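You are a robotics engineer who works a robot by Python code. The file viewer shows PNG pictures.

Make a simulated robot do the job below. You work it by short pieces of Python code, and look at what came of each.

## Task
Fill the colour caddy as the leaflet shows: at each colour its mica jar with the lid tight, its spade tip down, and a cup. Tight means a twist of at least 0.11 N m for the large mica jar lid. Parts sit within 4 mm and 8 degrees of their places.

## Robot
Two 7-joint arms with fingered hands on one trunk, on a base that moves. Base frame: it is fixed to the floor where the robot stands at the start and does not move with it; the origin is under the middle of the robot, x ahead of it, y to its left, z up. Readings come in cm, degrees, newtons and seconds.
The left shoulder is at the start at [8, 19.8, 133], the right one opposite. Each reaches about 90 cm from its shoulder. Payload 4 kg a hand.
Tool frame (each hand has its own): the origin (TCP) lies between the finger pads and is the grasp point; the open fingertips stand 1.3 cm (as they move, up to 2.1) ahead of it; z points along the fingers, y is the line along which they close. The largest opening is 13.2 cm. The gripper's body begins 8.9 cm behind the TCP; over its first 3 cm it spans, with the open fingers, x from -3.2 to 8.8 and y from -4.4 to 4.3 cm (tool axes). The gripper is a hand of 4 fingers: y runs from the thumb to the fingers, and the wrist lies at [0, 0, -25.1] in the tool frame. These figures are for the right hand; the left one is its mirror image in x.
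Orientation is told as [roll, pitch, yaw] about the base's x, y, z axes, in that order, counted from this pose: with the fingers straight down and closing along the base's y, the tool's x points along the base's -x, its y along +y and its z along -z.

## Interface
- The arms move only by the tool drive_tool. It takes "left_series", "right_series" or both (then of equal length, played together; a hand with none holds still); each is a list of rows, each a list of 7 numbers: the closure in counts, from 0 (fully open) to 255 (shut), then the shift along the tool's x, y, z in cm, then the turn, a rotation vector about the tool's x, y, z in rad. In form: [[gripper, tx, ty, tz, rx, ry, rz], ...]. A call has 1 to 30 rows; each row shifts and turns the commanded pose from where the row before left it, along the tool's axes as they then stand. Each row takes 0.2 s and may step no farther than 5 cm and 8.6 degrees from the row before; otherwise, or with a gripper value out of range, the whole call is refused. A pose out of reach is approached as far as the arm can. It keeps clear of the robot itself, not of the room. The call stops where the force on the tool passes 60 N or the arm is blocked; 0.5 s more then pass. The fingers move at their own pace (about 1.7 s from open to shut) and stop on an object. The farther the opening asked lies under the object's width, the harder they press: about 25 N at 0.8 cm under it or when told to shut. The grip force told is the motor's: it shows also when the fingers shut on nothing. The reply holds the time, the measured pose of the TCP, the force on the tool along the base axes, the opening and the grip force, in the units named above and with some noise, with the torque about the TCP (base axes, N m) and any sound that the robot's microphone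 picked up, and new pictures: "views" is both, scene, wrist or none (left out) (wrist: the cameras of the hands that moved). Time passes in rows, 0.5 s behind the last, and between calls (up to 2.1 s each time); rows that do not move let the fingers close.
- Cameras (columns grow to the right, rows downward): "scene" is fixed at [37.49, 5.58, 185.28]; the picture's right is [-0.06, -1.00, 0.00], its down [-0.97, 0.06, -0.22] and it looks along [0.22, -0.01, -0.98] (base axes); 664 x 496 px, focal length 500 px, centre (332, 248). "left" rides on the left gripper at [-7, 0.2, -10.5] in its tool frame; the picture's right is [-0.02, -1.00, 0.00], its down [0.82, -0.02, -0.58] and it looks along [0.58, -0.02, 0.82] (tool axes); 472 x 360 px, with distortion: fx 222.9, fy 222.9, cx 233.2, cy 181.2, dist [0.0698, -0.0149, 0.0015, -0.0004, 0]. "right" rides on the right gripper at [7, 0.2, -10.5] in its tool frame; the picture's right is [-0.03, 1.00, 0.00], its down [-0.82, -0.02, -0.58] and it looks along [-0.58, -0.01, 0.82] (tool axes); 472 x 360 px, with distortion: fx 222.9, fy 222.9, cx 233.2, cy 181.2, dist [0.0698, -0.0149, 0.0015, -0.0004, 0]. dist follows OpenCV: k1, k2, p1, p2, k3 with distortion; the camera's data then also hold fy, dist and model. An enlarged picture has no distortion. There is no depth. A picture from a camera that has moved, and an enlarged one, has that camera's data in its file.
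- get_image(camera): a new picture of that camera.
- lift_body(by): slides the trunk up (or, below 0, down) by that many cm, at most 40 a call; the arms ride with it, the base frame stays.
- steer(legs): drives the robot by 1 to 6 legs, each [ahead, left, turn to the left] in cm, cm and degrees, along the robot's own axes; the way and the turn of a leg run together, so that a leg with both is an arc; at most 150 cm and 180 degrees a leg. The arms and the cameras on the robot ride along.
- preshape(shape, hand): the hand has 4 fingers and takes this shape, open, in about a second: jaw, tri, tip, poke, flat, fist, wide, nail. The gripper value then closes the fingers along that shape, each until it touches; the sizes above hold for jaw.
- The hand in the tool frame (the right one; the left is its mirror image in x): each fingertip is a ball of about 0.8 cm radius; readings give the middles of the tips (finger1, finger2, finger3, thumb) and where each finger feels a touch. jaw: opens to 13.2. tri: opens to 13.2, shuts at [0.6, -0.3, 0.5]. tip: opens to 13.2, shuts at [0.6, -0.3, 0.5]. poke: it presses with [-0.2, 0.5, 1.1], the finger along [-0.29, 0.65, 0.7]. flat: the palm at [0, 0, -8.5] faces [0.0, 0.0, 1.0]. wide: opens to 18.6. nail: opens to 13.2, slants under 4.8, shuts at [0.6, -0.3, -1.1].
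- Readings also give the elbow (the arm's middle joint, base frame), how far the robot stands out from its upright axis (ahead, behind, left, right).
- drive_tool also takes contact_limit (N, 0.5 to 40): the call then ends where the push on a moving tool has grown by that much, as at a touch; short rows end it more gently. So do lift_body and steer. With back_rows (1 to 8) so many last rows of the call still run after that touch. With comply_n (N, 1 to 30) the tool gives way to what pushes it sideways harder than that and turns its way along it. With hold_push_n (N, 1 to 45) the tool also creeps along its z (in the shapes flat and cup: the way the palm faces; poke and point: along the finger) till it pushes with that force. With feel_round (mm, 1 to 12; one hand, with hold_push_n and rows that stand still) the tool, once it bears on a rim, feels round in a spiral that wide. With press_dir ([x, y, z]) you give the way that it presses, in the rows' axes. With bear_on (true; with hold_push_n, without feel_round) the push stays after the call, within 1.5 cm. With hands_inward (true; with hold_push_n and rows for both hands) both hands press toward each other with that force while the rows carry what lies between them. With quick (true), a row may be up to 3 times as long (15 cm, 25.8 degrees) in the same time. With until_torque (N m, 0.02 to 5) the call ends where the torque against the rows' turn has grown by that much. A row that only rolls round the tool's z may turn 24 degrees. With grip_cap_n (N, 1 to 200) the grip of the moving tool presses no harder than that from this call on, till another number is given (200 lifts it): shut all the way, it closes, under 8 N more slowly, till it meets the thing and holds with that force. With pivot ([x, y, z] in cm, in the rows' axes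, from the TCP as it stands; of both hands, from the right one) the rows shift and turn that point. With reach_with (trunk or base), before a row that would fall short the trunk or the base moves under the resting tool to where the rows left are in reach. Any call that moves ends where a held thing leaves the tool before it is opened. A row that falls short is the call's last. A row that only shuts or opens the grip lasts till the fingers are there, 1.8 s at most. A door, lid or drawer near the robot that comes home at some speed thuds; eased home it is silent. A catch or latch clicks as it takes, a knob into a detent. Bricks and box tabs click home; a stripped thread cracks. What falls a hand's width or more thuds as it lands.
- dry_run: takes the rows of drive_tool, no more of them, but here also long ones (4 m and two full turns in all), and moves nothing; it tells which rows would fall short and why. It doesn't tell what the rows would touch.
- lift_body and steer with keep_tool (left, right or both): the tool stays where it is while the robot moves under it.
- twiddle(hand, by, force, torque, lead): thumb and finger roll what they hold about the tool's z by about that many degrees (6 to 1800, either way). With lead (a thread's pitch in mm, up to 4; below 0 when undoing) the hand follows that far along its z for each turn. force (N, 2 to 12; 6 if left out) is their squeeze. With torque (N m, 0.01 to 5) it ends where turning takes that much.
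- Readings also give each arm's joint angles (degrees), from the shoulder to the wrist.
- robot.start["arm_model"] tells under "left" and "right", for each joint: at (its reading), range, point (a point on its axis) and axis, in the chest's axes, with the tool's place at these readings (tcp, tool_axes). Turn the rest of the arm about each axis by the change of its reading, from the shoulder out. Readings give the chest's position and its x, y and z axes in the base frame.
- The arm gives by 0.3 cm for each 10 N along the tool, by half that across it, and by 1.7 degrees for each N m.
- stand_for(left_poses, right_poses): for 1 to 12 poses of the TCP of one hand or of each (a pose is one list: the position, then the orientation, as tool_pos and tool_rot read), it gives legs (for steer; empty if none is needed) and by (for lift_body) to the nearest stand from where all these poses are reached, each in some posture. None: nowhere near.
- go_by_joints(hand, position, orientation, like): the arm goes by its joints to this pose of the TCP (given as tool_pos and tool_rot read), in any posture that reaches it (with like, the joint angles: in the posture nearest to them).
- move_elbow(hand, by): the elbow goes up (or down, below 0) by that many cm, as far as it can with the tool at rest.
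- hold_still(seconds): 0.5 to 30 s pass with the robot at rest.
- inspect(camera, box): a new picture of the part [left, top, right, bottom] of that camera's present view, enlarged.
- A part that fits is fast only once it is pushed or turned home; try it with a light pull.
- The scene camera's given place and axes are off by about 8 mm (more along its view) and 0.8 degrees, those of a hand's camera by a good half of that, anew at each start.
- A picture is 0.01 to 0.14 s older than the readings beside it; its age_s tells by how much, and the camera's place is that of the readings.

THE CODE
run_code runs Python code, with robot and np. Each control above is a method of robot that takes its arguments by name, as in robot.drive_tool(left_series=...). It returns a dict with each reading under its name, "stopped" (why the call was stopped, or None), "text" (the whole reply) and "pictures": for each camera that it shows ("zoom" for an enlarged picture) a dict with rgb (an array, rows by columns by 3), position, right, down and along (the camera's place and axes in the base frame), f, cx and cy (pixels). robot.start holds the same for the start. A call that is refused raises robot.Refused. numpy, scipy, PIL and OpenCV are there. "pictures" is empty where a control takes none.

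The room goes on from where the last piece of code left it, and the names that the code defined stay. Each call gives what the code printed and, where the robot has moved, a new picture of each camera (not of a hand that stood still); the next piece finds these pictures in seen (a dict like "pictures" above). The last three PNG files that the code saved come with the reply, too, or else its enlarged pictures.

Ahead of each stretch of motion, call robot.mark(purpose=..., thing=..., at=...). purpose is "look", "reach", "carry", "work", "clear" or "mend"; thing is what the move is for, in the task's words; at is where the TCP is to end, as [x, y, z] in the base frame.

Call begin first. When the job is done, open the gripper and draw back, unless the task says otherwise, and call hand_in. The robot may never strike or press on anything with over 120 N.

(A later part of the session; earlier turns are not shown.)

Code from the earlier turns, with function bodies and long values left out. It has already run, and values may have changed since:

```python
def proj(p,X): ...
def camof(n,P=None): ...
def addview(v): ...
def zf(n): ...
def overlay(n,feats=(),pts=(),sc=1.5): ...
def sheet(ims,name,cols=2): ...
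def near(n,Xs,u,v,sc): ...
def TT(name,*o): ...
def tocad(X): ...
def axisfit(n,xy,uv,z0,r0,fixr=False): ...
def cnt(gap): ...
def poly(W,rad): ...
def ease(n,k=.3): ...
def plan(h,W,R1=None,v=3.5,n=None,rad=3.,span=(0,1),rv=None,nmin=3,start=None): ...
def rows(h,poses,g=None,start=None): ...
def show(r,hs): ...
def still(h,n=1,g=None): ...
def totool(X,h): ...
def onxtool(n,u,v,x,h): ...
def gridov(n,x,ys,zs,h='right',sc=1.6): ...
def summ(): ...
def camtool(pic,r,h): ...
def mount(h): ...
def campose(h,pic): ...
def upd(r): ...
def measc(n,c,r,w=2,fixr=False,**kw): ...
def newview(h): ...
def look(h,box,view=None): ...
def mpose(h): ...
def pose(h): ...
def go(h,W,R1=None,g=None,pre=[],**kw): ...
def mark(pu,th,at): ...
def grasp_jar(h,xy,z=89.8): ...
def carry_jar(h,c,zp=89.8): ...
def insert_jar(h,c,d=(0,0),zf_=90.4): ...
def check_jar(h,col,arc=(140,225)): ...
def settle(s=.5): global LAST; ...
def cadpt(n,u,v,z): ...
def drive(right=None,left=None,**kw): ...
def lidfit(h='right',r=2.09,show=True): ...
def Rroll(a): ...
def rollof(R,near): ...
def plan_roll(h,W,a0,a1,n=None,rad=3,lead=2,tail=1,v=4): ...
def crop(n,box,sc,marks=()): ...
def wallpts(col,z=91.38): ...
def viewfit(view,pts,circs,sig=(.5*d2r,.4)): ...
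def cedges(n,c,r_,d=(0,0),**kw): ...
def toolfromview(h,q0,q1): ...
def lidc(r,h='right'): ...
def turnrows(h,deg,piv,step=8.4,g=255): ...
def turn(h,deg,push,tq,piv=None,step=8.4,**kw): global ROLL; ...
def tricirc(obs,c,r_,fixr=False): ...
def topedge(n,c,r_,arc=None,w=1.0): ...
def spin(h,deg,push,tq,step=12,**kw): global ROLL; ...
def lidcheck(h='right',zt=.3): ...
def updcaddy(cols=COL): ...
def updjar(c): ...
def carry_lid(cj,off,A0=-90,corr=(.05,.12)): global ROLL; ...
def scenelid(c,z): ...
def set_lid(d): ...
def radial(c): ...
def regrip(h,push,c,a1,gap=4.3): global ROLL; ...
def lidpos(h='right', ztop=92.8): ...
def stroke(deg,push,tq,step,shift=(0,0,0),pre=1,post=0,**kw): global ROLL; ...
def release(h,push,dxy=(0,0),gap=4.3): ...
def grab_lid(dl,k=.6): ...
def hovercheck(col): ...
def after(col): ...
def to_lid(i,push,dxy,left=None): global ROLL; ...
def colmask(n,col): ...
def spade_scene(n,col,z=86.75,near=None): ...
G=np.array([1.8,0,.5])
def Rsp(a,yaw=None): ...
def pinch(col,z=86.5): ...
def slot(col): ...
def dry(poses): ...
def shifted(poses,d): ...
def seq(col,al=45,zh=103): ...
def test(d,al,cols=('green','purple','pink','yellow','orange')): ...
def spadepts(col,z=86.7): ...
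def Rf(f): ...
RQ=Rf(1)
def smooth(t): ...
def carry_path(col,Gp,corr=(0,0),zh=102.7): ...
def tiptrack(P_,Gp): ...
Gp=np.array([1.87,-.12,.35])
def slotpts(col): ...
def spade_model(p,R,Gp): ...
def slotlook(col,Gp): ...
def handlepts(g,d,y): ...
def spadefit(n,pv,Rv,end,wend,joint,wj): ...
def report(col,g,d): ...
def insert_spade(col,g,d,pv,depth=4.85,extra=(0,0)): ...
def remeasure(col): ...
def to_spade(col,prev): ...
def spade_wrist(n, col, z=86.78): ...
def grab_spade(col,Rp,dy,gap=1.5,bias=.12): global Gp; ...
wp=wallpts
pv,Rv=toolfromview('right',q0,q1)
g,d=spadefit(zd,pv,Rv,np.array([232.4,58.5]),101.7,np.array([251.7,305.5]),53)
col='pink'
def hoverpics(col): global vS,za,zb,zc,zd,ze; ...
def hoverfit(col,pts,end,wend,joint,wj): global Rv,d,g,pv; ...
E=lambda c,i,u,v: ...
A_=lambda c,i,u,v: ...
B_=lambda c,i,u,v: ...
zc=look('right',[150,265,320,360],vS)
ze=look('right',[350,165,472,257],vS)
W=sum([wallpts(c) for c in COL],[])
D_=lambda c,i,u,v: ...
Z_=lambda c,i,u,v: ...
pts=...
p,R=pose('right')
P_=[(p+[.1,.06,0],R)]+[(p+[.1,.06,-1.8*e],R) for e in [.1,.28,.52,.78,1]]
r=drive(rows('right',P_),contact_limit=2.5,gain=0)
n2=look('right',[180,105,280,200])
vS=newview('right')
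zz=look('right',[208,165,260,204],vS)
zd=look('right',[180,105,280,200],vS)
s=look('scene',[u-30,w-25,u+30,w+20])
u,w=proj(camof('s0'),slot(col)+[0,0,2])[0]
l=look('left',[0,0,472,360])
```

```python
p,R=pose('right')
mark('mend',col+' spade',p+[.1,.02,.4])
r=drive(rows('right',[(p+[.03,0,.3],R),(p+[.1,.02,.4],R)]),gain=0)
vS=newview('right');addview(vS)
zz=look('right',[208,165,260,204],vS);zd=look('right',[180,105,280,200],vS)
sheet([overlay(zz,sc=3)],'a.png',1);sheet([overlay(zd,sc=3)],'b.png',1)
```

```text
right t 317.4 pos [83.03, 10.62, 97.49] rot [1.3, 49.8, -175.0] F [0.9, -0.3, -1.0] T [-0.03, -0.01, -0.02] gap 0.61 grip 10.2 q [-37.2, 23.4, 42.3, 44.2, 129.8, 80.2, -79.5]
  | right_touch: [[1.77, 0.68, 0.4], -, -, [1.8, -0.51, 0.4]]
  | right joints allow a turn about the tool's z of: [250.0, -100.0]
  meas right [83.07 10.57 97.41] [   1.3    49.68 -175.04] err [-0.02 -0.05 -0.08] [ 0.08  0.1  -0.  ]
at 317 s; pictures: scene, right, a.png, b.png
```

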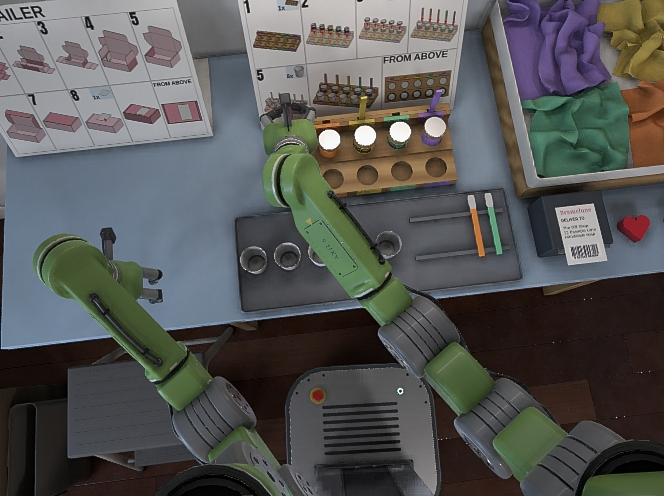

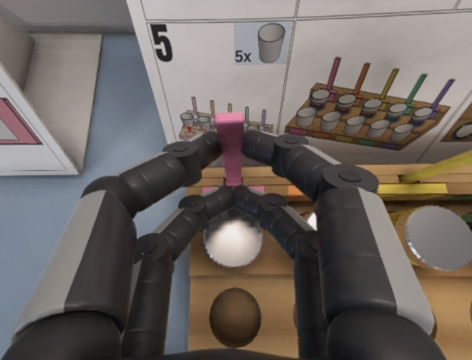

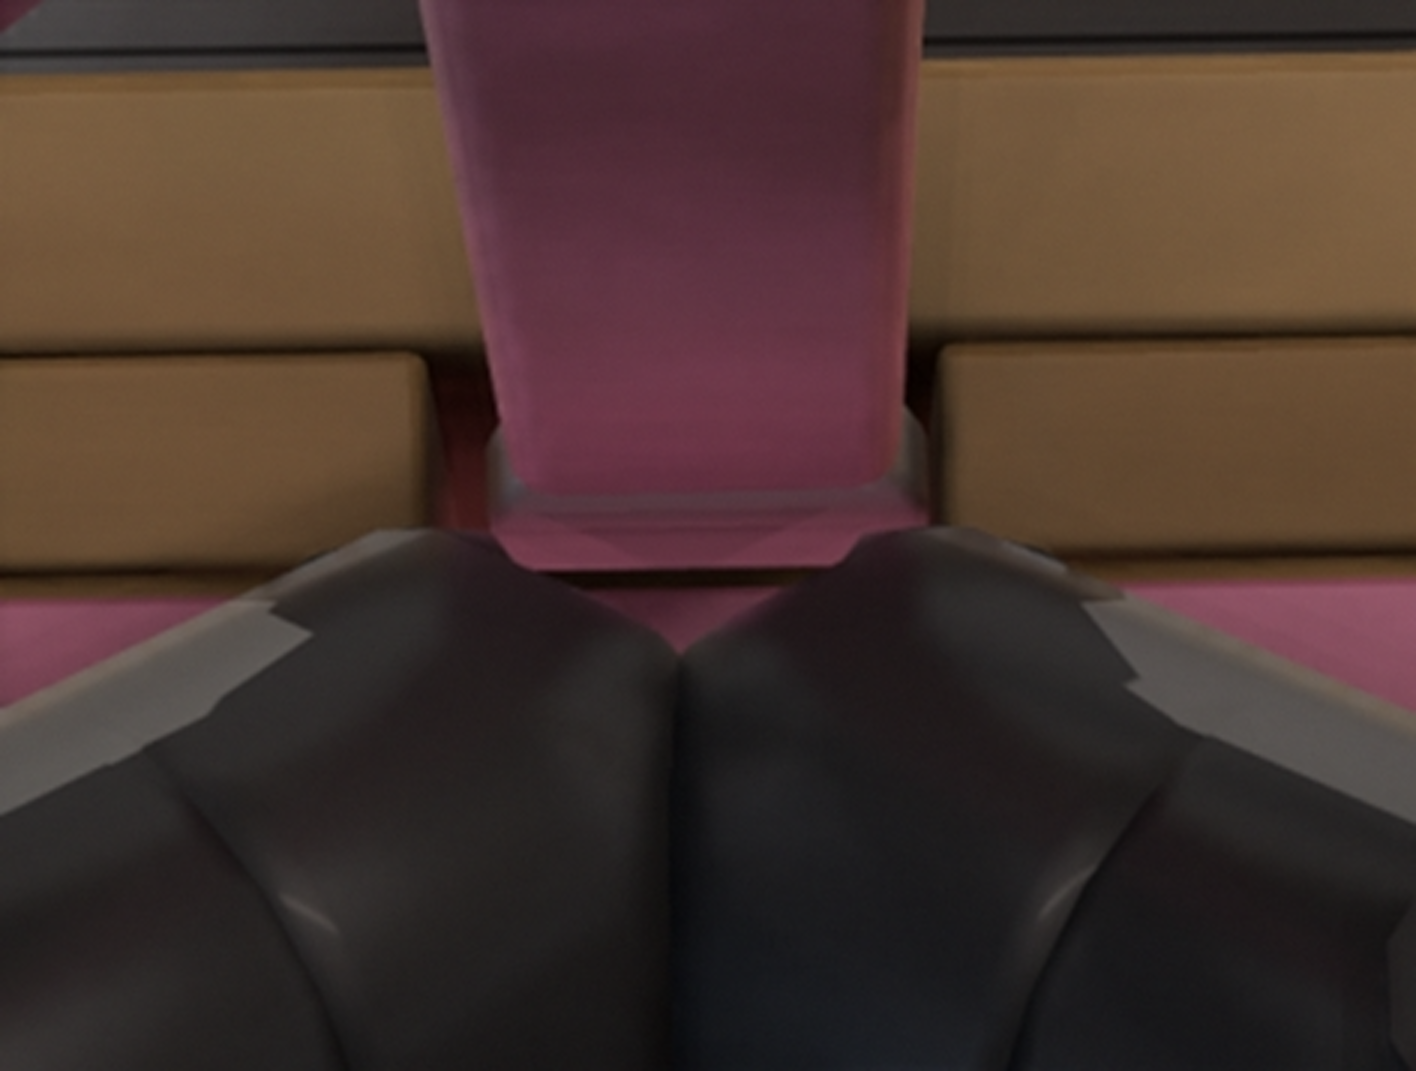

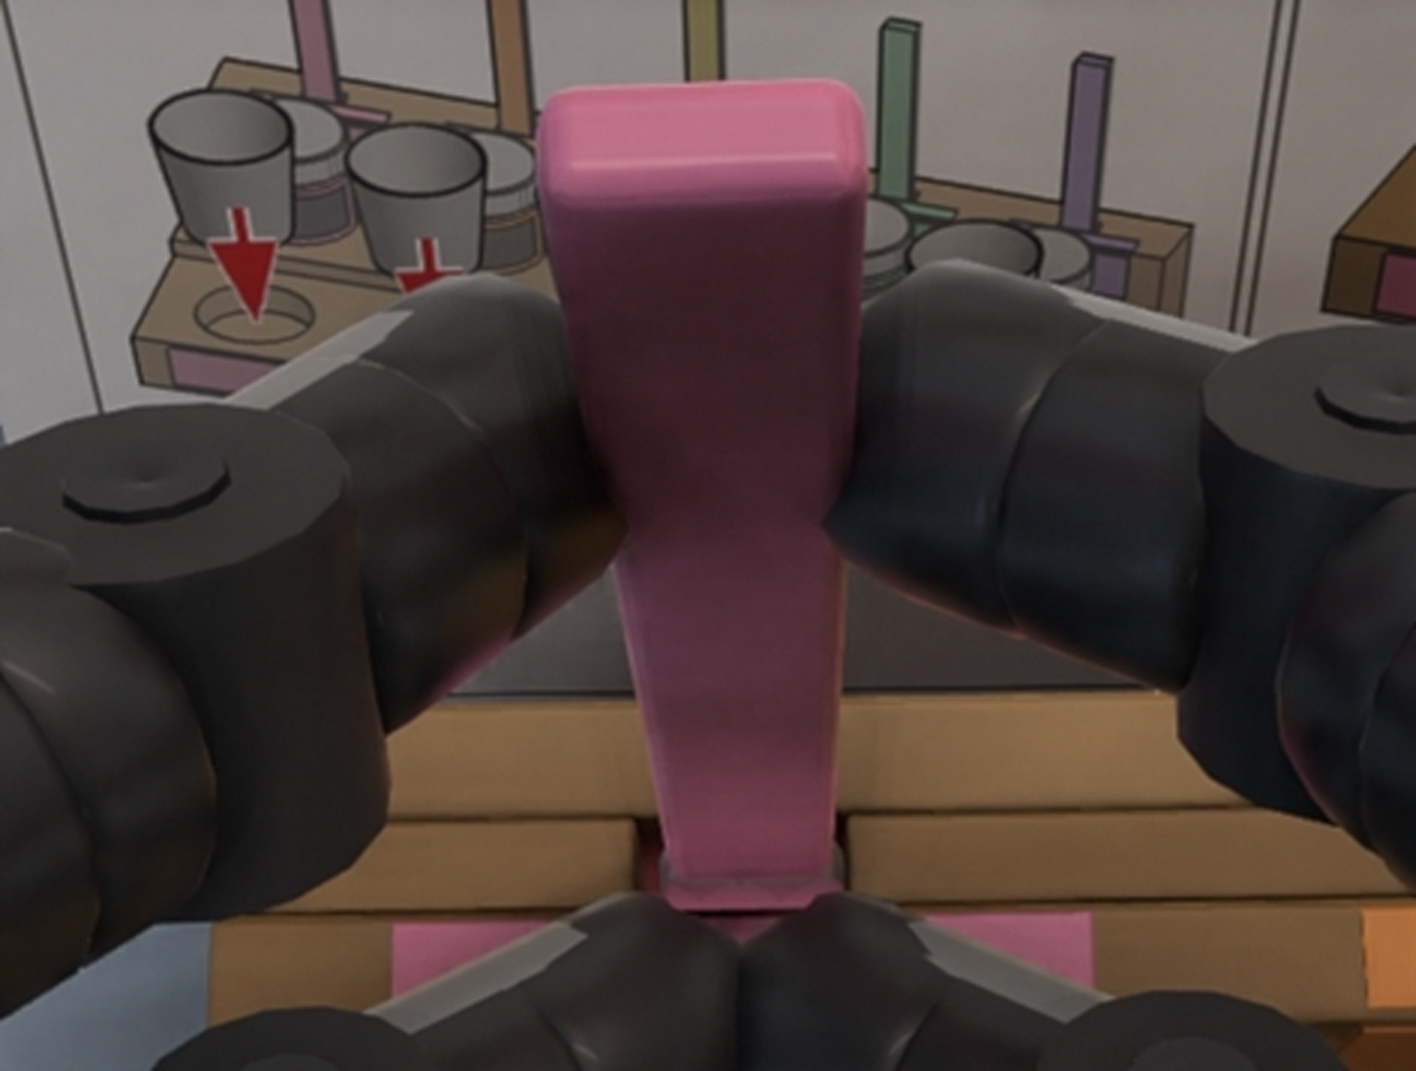

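```python
p,R=pose('right')
mark('carry',col+' spade',p+[.02,.03,-2.05])
P_=[(p+[.02,.03,-2.05*e],R) for e in [.12,.3,.53,.78,1]]
r=drive(rows('right',P_),contact_limit=2.5,gain=0);print(r['right_fingertips'])
n2=look('right',[180,105,280,200])
sheet([overlay(n2,sc=2)],'a.png',1)
```

```text
right t 318.9 pos [83.18, 10.5, 95.46] rot [1.3, 49.8, -175.0] F [-0.8, -0.3, 0.5] T [0.0, 0.04, 0.0] gap 0.61 grip 10.1 q [-37.2, 23.0, 40.4, 44.1, 130.3, 77.5, -77.3]
  | right_touch: [[1.81, 0.73, 0.45], -, -, [1.78, -0.49, 0.37]]
  | right joints allow a turn about the tool's z of: [250.0, -100.0]
  meas right [83.   10.66 95.48] [   1.34   49.66 -175.01] err [-0.1   0.01  0.04] [ 0.05  0.11 -0.01]
[[1.77, 1.23, 0.52], [-1.77, 0.57, 0.43], [-1.79, -0.45, 0.38], [1.84, -0.99, 0.43]]
at 319 s; pictures: scene, right, a.png
```

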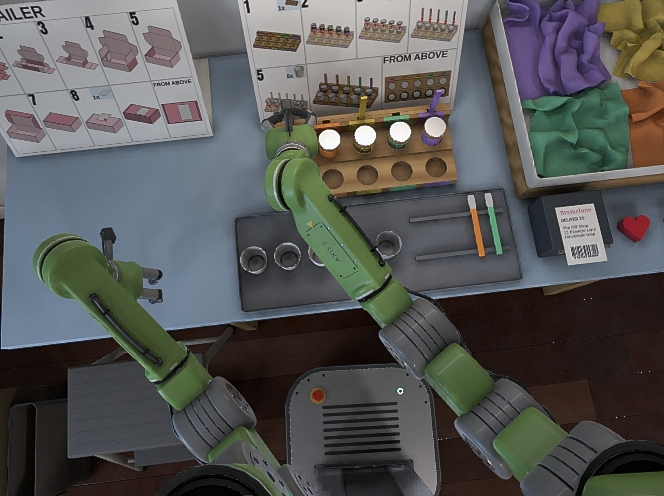

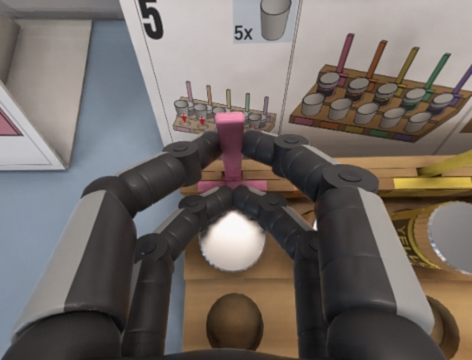

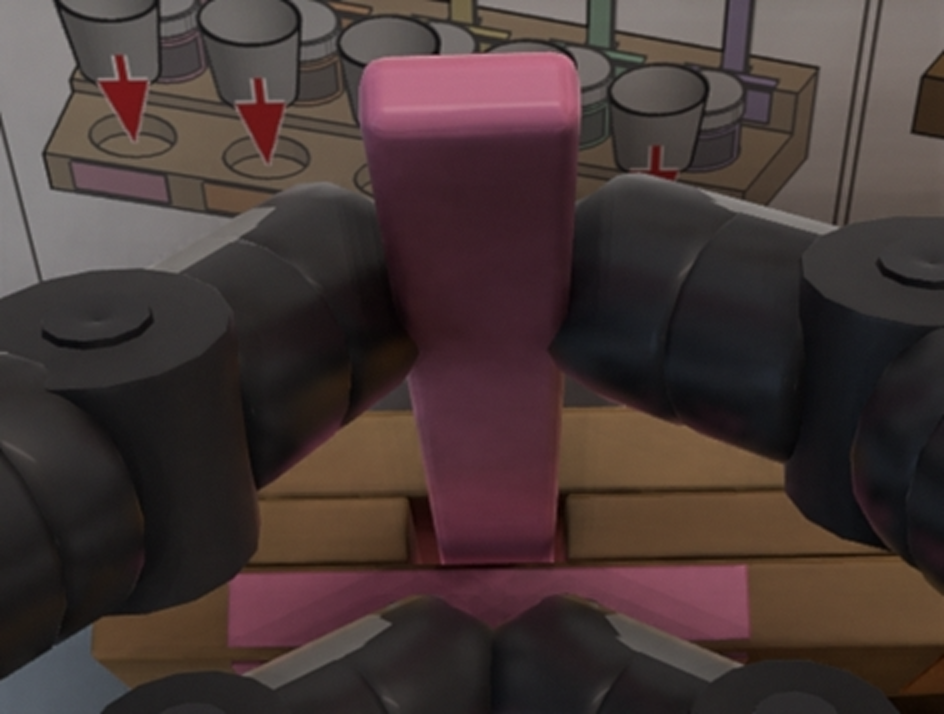

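```python
remeasure('orange');remeasure('green')
col='orange'
n,Rp=to_spade(col,'pink');dy=spade_wrist(n,col)
p,R=mpose('right')
sheet([overlay(n,pts=[p+R@G,pinch(col,86.78)],sc=1.5)],'a.png',1)
```

```text
orange mid [ 61.3  -25.96] yaw 3.81 L 9.97 W 1.26 end [ 56.33 -26.29] joint [ 66.28 -25.62]
  moved [-0.   -0.01]
green mid [ 61.53 -29.54] yaw 3.80 L 9.98 W 1.28 end [ 56.55 -29.87] joint [ 66.51 -29.21]
  moved [-0.   -0.01]
right t 320.3 pos [83.18, 10.52, 95.43] rot [1.3, 49.8, -175.0] F [0.1, -0.4, -0.2] T [0.03, 0.0, -0.01] gap 2.22 grip 0.0 q [-37.2, 23.0, 40.4, 44.0, 130.3, 77.5, -77.3]
  | left_mean force: [0.02, 0.16, -0.04]
  | right_mean force: [0.05, -0.03, -0.13]
  | right joints allow a turn about the tool's z of: [250.0, -100.0]
  meas right [83.01 10.67 95.45] [   1.37   49.67 -174.99] err [-0.1   0.02  0.01] [ 0.04  0.11 -0.01]
right t 326.3 pos [60.05, -26.32, 89.93] rot [-0.4, -37.0, 4.1] F [-1.1, -0.1, -0.1] T [0.0, 0.01, 0.02] gap 1.87 grip 0.1 q [10.4, -32.1, 40.1, 116.8, 154.1, 107.6, 43.8]
  | right joints allow a turn about the tool's z of: [130.0, -120.0]
  meas right [ 60.05 -26.22  89.96] [ -0.36 -36.99   4.03] err [ 0.04 -0.18  0.18] [-0.29 -0.01  0.  ]
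[ 60.01 -26.04  89.78]
handle yaw 3.88 y off from pinch 0.16 170
at 326 s; pictures: scene, right, a.png
```

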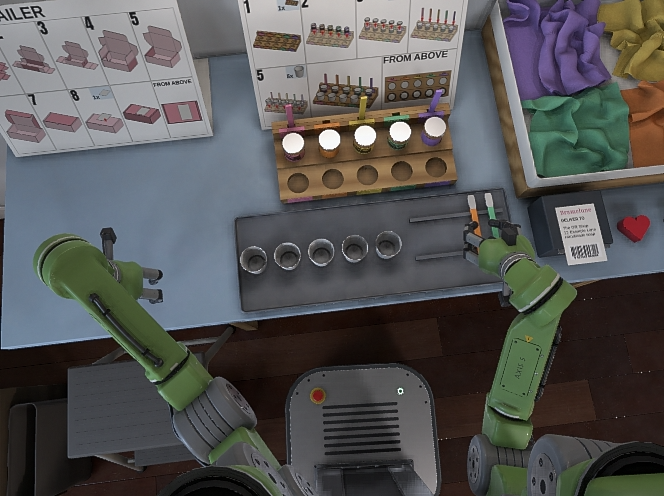

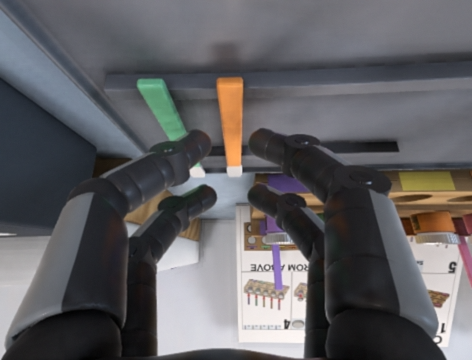

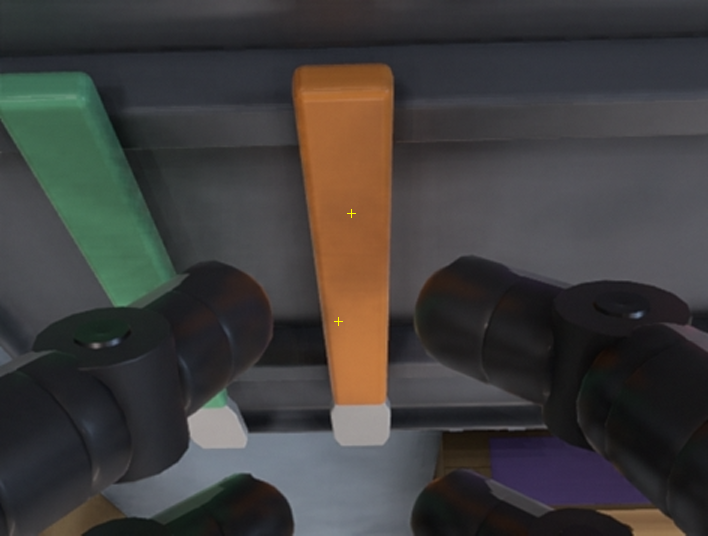

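```python
n=grab_spade(col,Rp,dy,gap=1.5,bias=.1)
sheet([overlay(n,sc=1.5)],'a.png',1)
P_=carry_path(col,Gp,corr=(.2,.25));tt=tiptrack(P_,Gp)
for (p,R),t in list(zip(P_,tt))[8:]: print(np.round(p,1),np.round(t,1))
print(slot('pink'),slot('orange'),slot('yellow'))
```

```text
right t 327.5 pos [60.18, -25.8, 88.0] rot [0.2, -37.0, 3.6] F [0.5, 0.6, -0.2] T [-0.02, -0.01, 0.0] gap 1.42 grip 0.0 q [9.9, -32.0, 37.2, 116.3, 156.3, 103.0, 46.1]
  | right joints allow a turn about the tool's z of: [120.0, -140.0]
  meas right [ 60.18 -25.93  88.07] [  0.18 -37.01   3.73] err [ 0.17 -0.06  0.01] [0.14 0.   0.03]
right t 328.4 pos [60.19, -25.79, 88.02] rot [0.2, -37.0, 3.6] F [-0.4, 0.0, 0.1] T [0.0, 0.01, 0.01] gap 0.45 grip 9.5 q [9.9, -32.0, 37.2, 116.3, 156.3, 103.0, 46.2]
  | left_mean force: [0.01, 0.22, 0.24]
  | right_mean force: [0.08, 0.06, -0.03]
  | right_touch: [[1.98, 0.63, 0.51], -, -, [1.84, -0.56, 0.53]]
  | right joints allow a turn about the tool's z of: [120.0, -140.0]
  meas right [ 60.18 -25.92  88.08] [  0.18 -37.01   3.72] err [ 0.17 -0.05  0.02] [ 0.14 -0.    0.02]
[[ 1.76  1.38  0.51]
 [-1.74  0.68  0.55]
 [-1.78 -0.69  0.6 ]
 [ 1.81 -1.19  0.51]]
[ 61.6 -22.1  96.7] [ 69.1 -17.   94.6]
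[ 62.6 -20.7  97.7] [ 69.5 -15.   95.3]
[ 63.7 -19.1  98.8] [ 70.  -12.9  95.9]
[ 64.9 -17.4  99.7] [ 70.6 -10.9  96.4]
[ 66.2 -15.6 100.6] [71.3 -8.9 96.7]
[ 67.7 -13.7 101.4] [72.2 -6.9 96.9]
[ 69.2 -11.8 102. ] [73.1 -5.1 97. ]
[ 70.7  -9.9 102.6] [74.1 -3.4 96.9]
[ 72.3  -8.  103. ] [75.1 -1.8 96.7]
[ 73.8  -6.2 103.3] [76.2 -0.4 96.4]
[ 75.4  -4.5 103.4] [77.3  0.8 96. ]
[ 76.8  -2.9 103.3] [78.5  1.7 95.4]
[ 78.2  -1.4 103.1] [79.6  2.5 94.8]
[ 79.5  -0.1 103. ] [80.8  3.  94.3]
[ 80.7   1.  102.9] [81.9  3.3 94. ]
[ 81.7   1.9 102.8] [82.9  3.2 93.7]
[ 82.5   2.5 102.7] [83.8  3.  93.6]
[ 83.    3.  102.5] [84.4  3.  93.3]
[ 83.3   3.3 102.1] [84.7  3.3 92.9]
[ 83.4   3.4 101.6] [84.8  3.4 92.5]
[ 83.4   3.4 101.4] [84.8  3.4 92.2]
[84.47 10.81 91.38] [84.97  3.63 91.38] [85.46 -3.55 91.38]
at 328 s; pictures: scene, right, a.png
```

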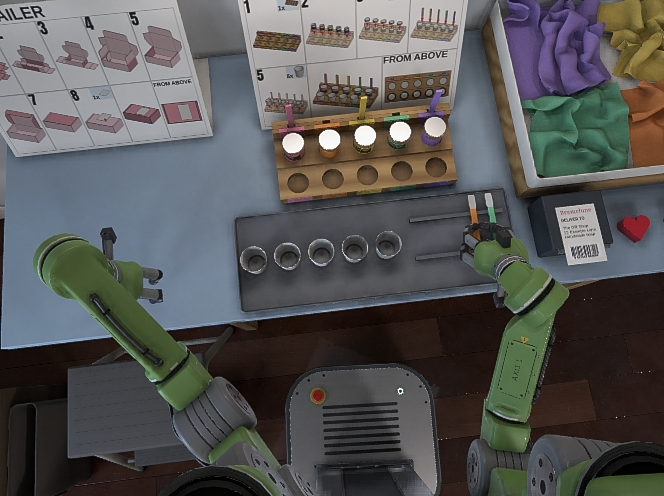

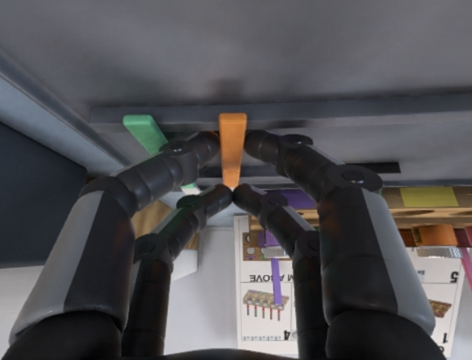

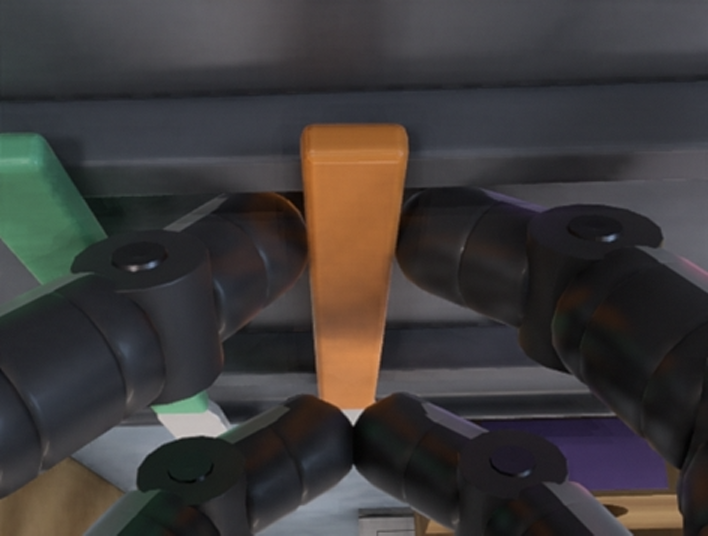

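```python
mark('carry',col+' spade',np.r_[slot(col)[:2],96.8]-RQ@Gp)
r=drive(rows('right',P_));print(r['right_fingertips'],r['stopped'])
hoverpics(col)
```

```text
right t 334.6 pos [83.36, 3.45, 101.53] rot [-0.4, 52.9, -176.3] F [0.1, 0.4, 0.1] T [-0.03, 0.01, 0.02] gap 0.53 grip 10.0 q [-30.6, 12.6, 50.2, 56.4, 133.8, 83.6, -89.5]
  | right_touch: [[1.89, 0.63, 0.48], -, -, [1.81, -0.49, 0.52]]
  | right joints allow a turn about the tool's z of: [260.0, -90.0]
  meas right [ 83.36   3.44 101.51] [  -0.43   53.03 -176.36] err [-0.    0.06  0.09] [ 0.26 -0.01  0.03]
[[1.8, 1.15, 0.46], [-1.88, 0.54, 0.37], [-1.75, -0.59, 0.4], [1.79, -0.94, 0.43]] None
at 335 s; pictures: scene, right, a.png, b.png, c.png
```

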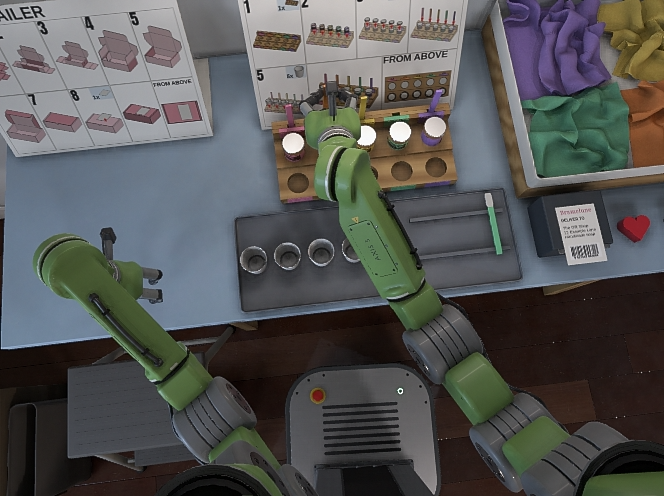

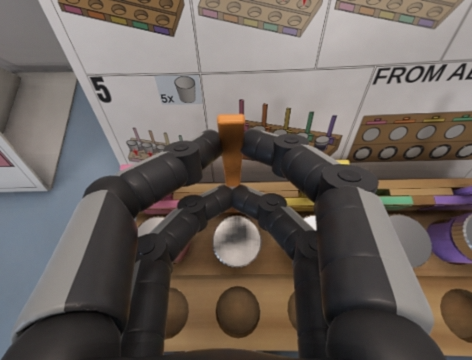

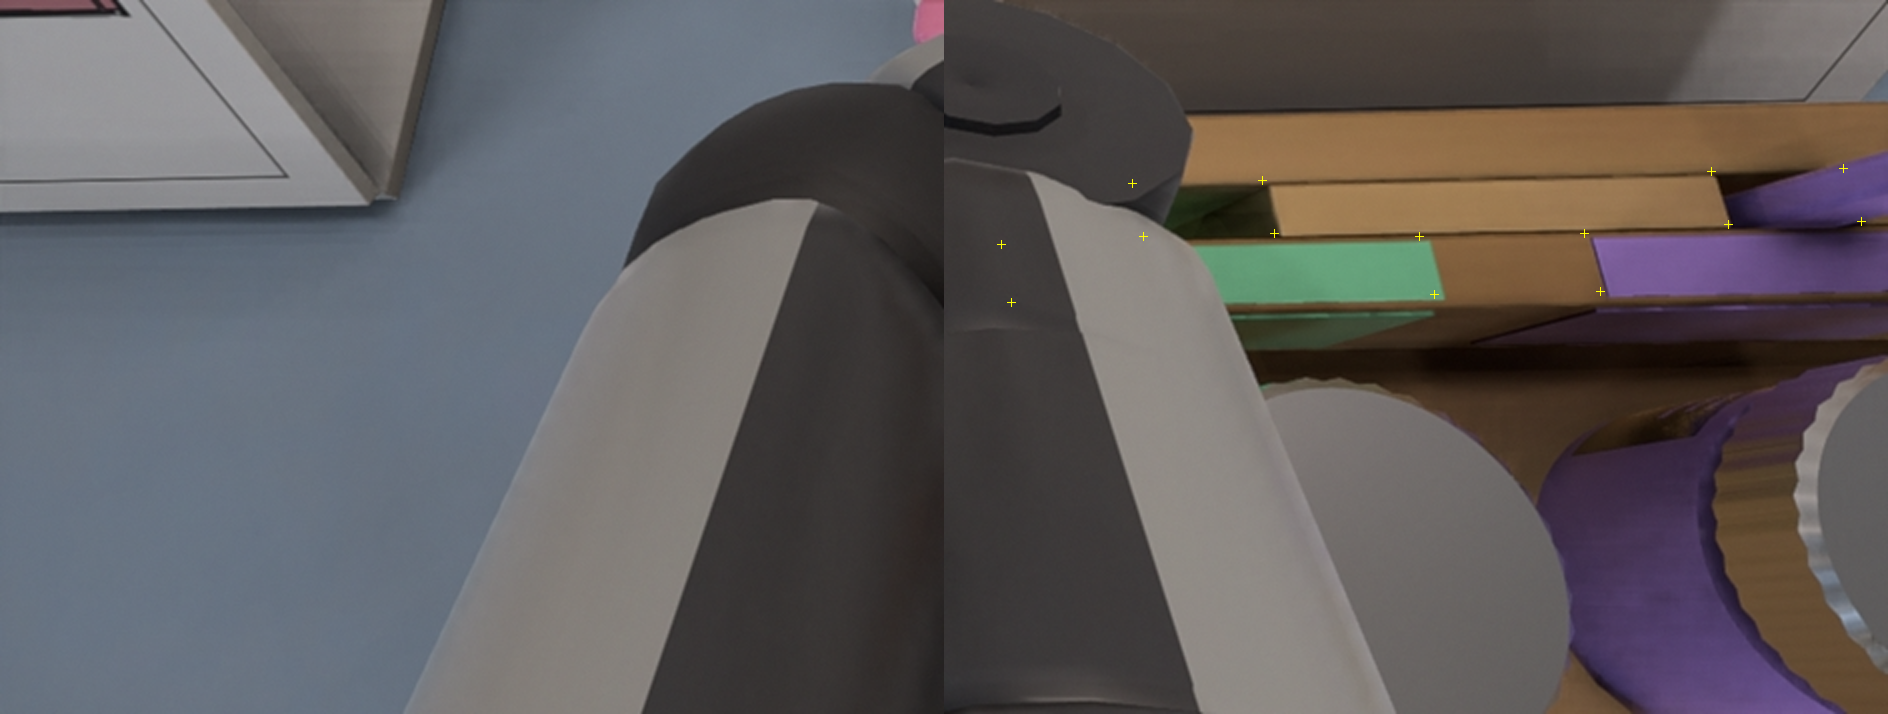

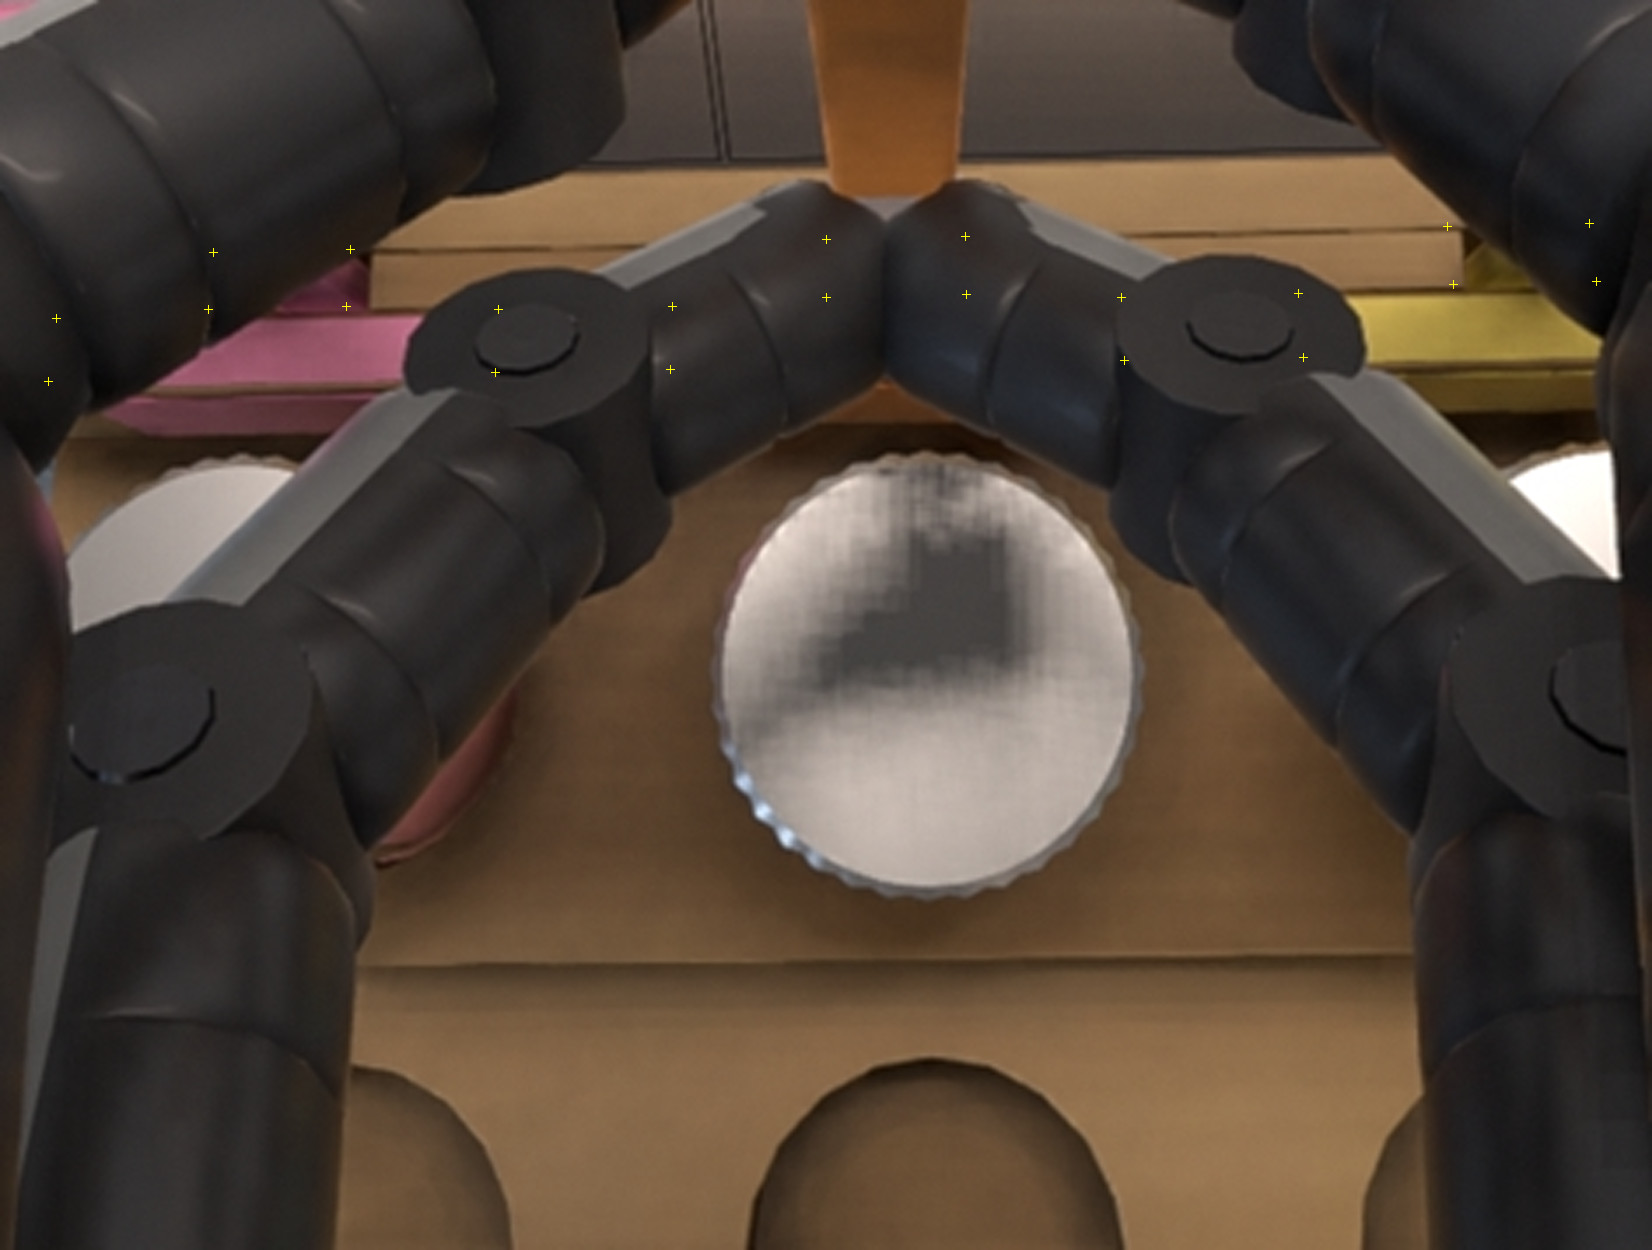

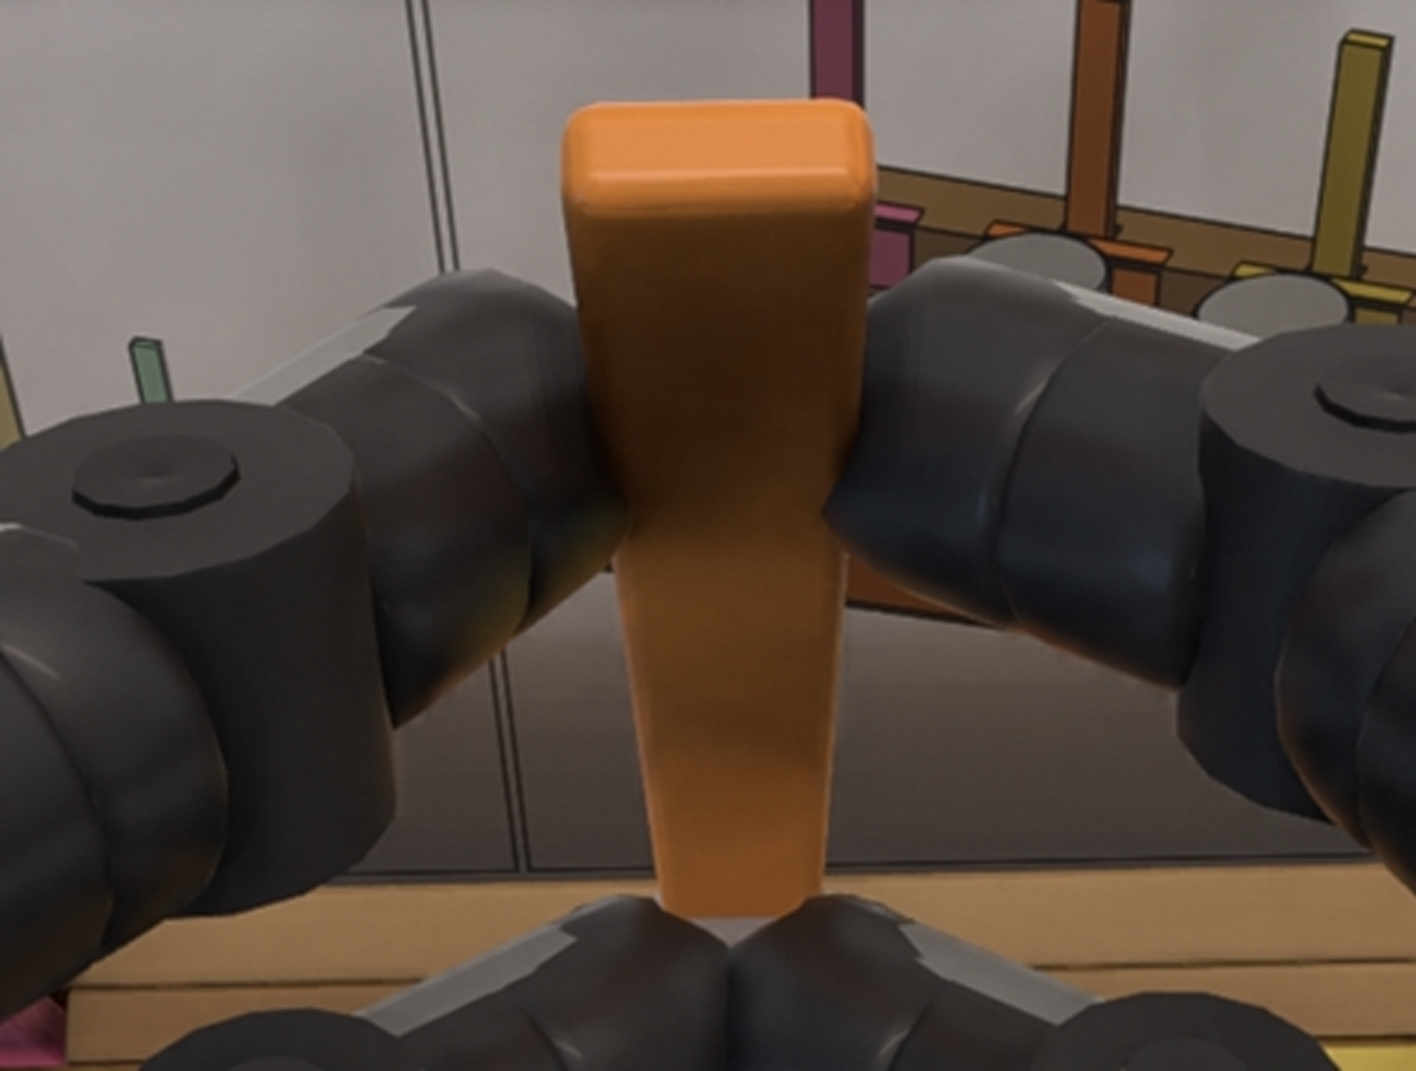

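```python
pts=[E('green',1,1444,299),E('green',3,1430,241),E('purple',0,1608,296),E('purple',2,1592,238),E('green',5,1281,236),E('green',7,1268,184),E('purple',4,1732,227),E('purple',6,1717,175),
B_('pink',5,369,309),B_('pink',7,372,253),B_('yellow',4,1466,287),B_('yellow',6,1462,230)]
hoverfit(col,pts,(719,155),313,(741.5,916),163)
```

```text
view [ 0.03 -0.09 -0.02] [-0.17 -0.03 -0.17] cost 2.2822636371530134
72
view [ 0.43  0.02 -0.  ] [-0.21  0.11 -0.14] cost 4.021159040694496
[ 83.29   3.64 101.64] [-0.07  0.2   0.13]
[[-0.6, -0.7], [-1.1, -0.5], [-0.1, -0.8], [-0.5, -0.6], [1.0, 0.8], [1.3, 0.6], [1.0, 0.7], [0.1, 0.4], [-0.7, 0.5], [-0.4, 0.2], [0.6, 0.5], [-0.1, 0.3]]
spade in hand [-0.11  0.08  0.08] [1.36 1.03] res [-0.06 -0.05 -0.01  0.02  0.96 -0.48]
tip - slot [0.05 0.17 1.01] joint - slot [-0.05  0.1   4.03] lean (a,b) deg [1.82 1.26]
at 335 s; pictures: none, as the robot has not moved
```

```python
mark('carry',col+' spade',mpose('right')[0]-[0,0,5.8])
r=insert_spade(col,g,d,pv,extra=(.04,0))
n2=look('right',[180,105,280,200])
sheet([overlay(n2,sc=2)],'a.png',1)
```

```text
right t 337.8 pos [83.65, 3.48, 95.61] rot [2.2, 51.0, -174.2] F [0.0, 0.0, -0.2] T [0.0, -0.02, -0.01] gap 0.53 grip 9.8 q [-30.6, 13.1, 44.8, 53.8, 134.7, 77.7, -85.5]
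  | right_touch: [[1.93, 0.7, 0.48], -, -, [1.81, -0.51, 0.54]]
  | right joints allow a turn about the tool's z of: [260.0, -90.0]
  meas right [83.68  3.42 95.56] [   2.28   51.04 -174.28] err [ 0.04 -0.03 -0.07] [-0.26  0.11 -0.03]
went down 5.8820502134365995 of 5.856260489281155 [[1.8, 1.15, 0.46], [-1.88, 0.54, 0.37], [-1.75, -0.59, 0.4], [1.79, -0.94, 0.43]]
at 338 s; pictures: scene, right, a.png
```

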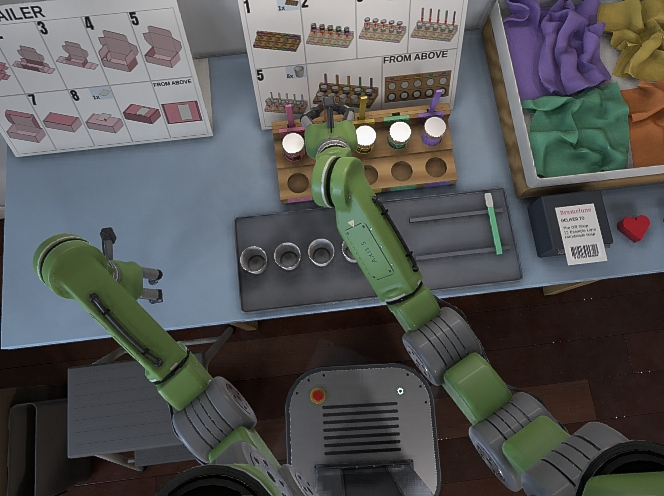

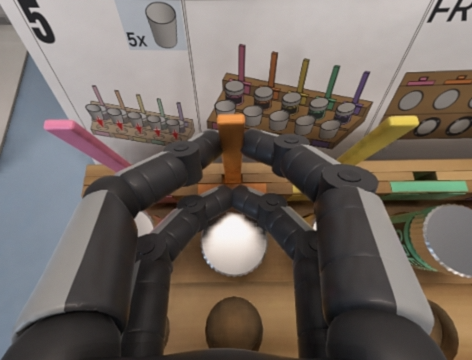

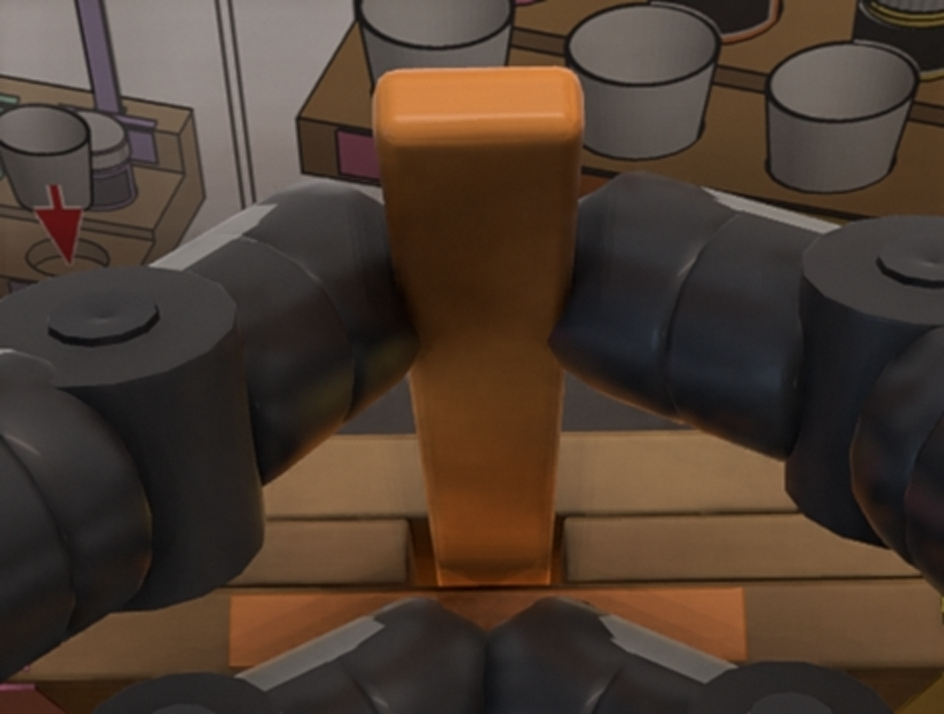

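```python
remeasure('green')
col='green'
n,Rp=to_spade(col,'orange');dy=spade_wrist(n,col)
p,R=mpose('right')
sheet([overlay(n,pts=[p+R@G,pinch(col,86.78)],sc=1.5)],'a.png',1)
```

```text
green mid [ 61.53 -29.54] yaw 3.81 L 9.97 W 1.28 end [ 56.55 -29.87] joint [ 66.51 -29.21]
  moved [0. 0.]
right t 339.0 pos [83.64, 3.48, 95.62] rot [2.2, 51.0, -174.2] F [1.1, 0.6, 0.7] T [-0.04, 0.0, 0.0] gap 2.19 grip 0.1 q [-30.6, 13.1, 44.8, 53.8, 134.7, 77.8, -85.5]
  | left_mean force: [-0.14, 0.13, 0.0]
  | right_mean force: [0.11, -0.04, 0.09]
  | right joints allow a turn about the tool's z of: [260.0, -90.0]
  meas right [83.67  3.41 95.56] [   2.26   51.05 -174.29] err [ 0.03 -0.04 -0.07] [-0.25  0.11 -0.03]
right t 345.1 pos [60.35, -29.55, 89.68] rot [0.2, -37.0, 3.7] F [0.0, 0.0, -0.7] T [-0.01, 0.03, -0.03] gap 1.81 grip 0.1 q [18.0, -31.8, 42.3, 112.7, 159.0, 107.2, 37.8]
  | right joints allow a turn about the tool's z of: [130.0, -190.0]
  meas right [ 60.41 -29.57  89.68] [  0.25 -37.     3.61] err [ 0.17  0.05 -0.1 ] [ 0.2   0.01 -0.05]
[ 60.24 -29.63  89.78]
handle yaw 3.90 y off from pinch -0.07 168
at 345 s; pictures: scene, right, a.png
```

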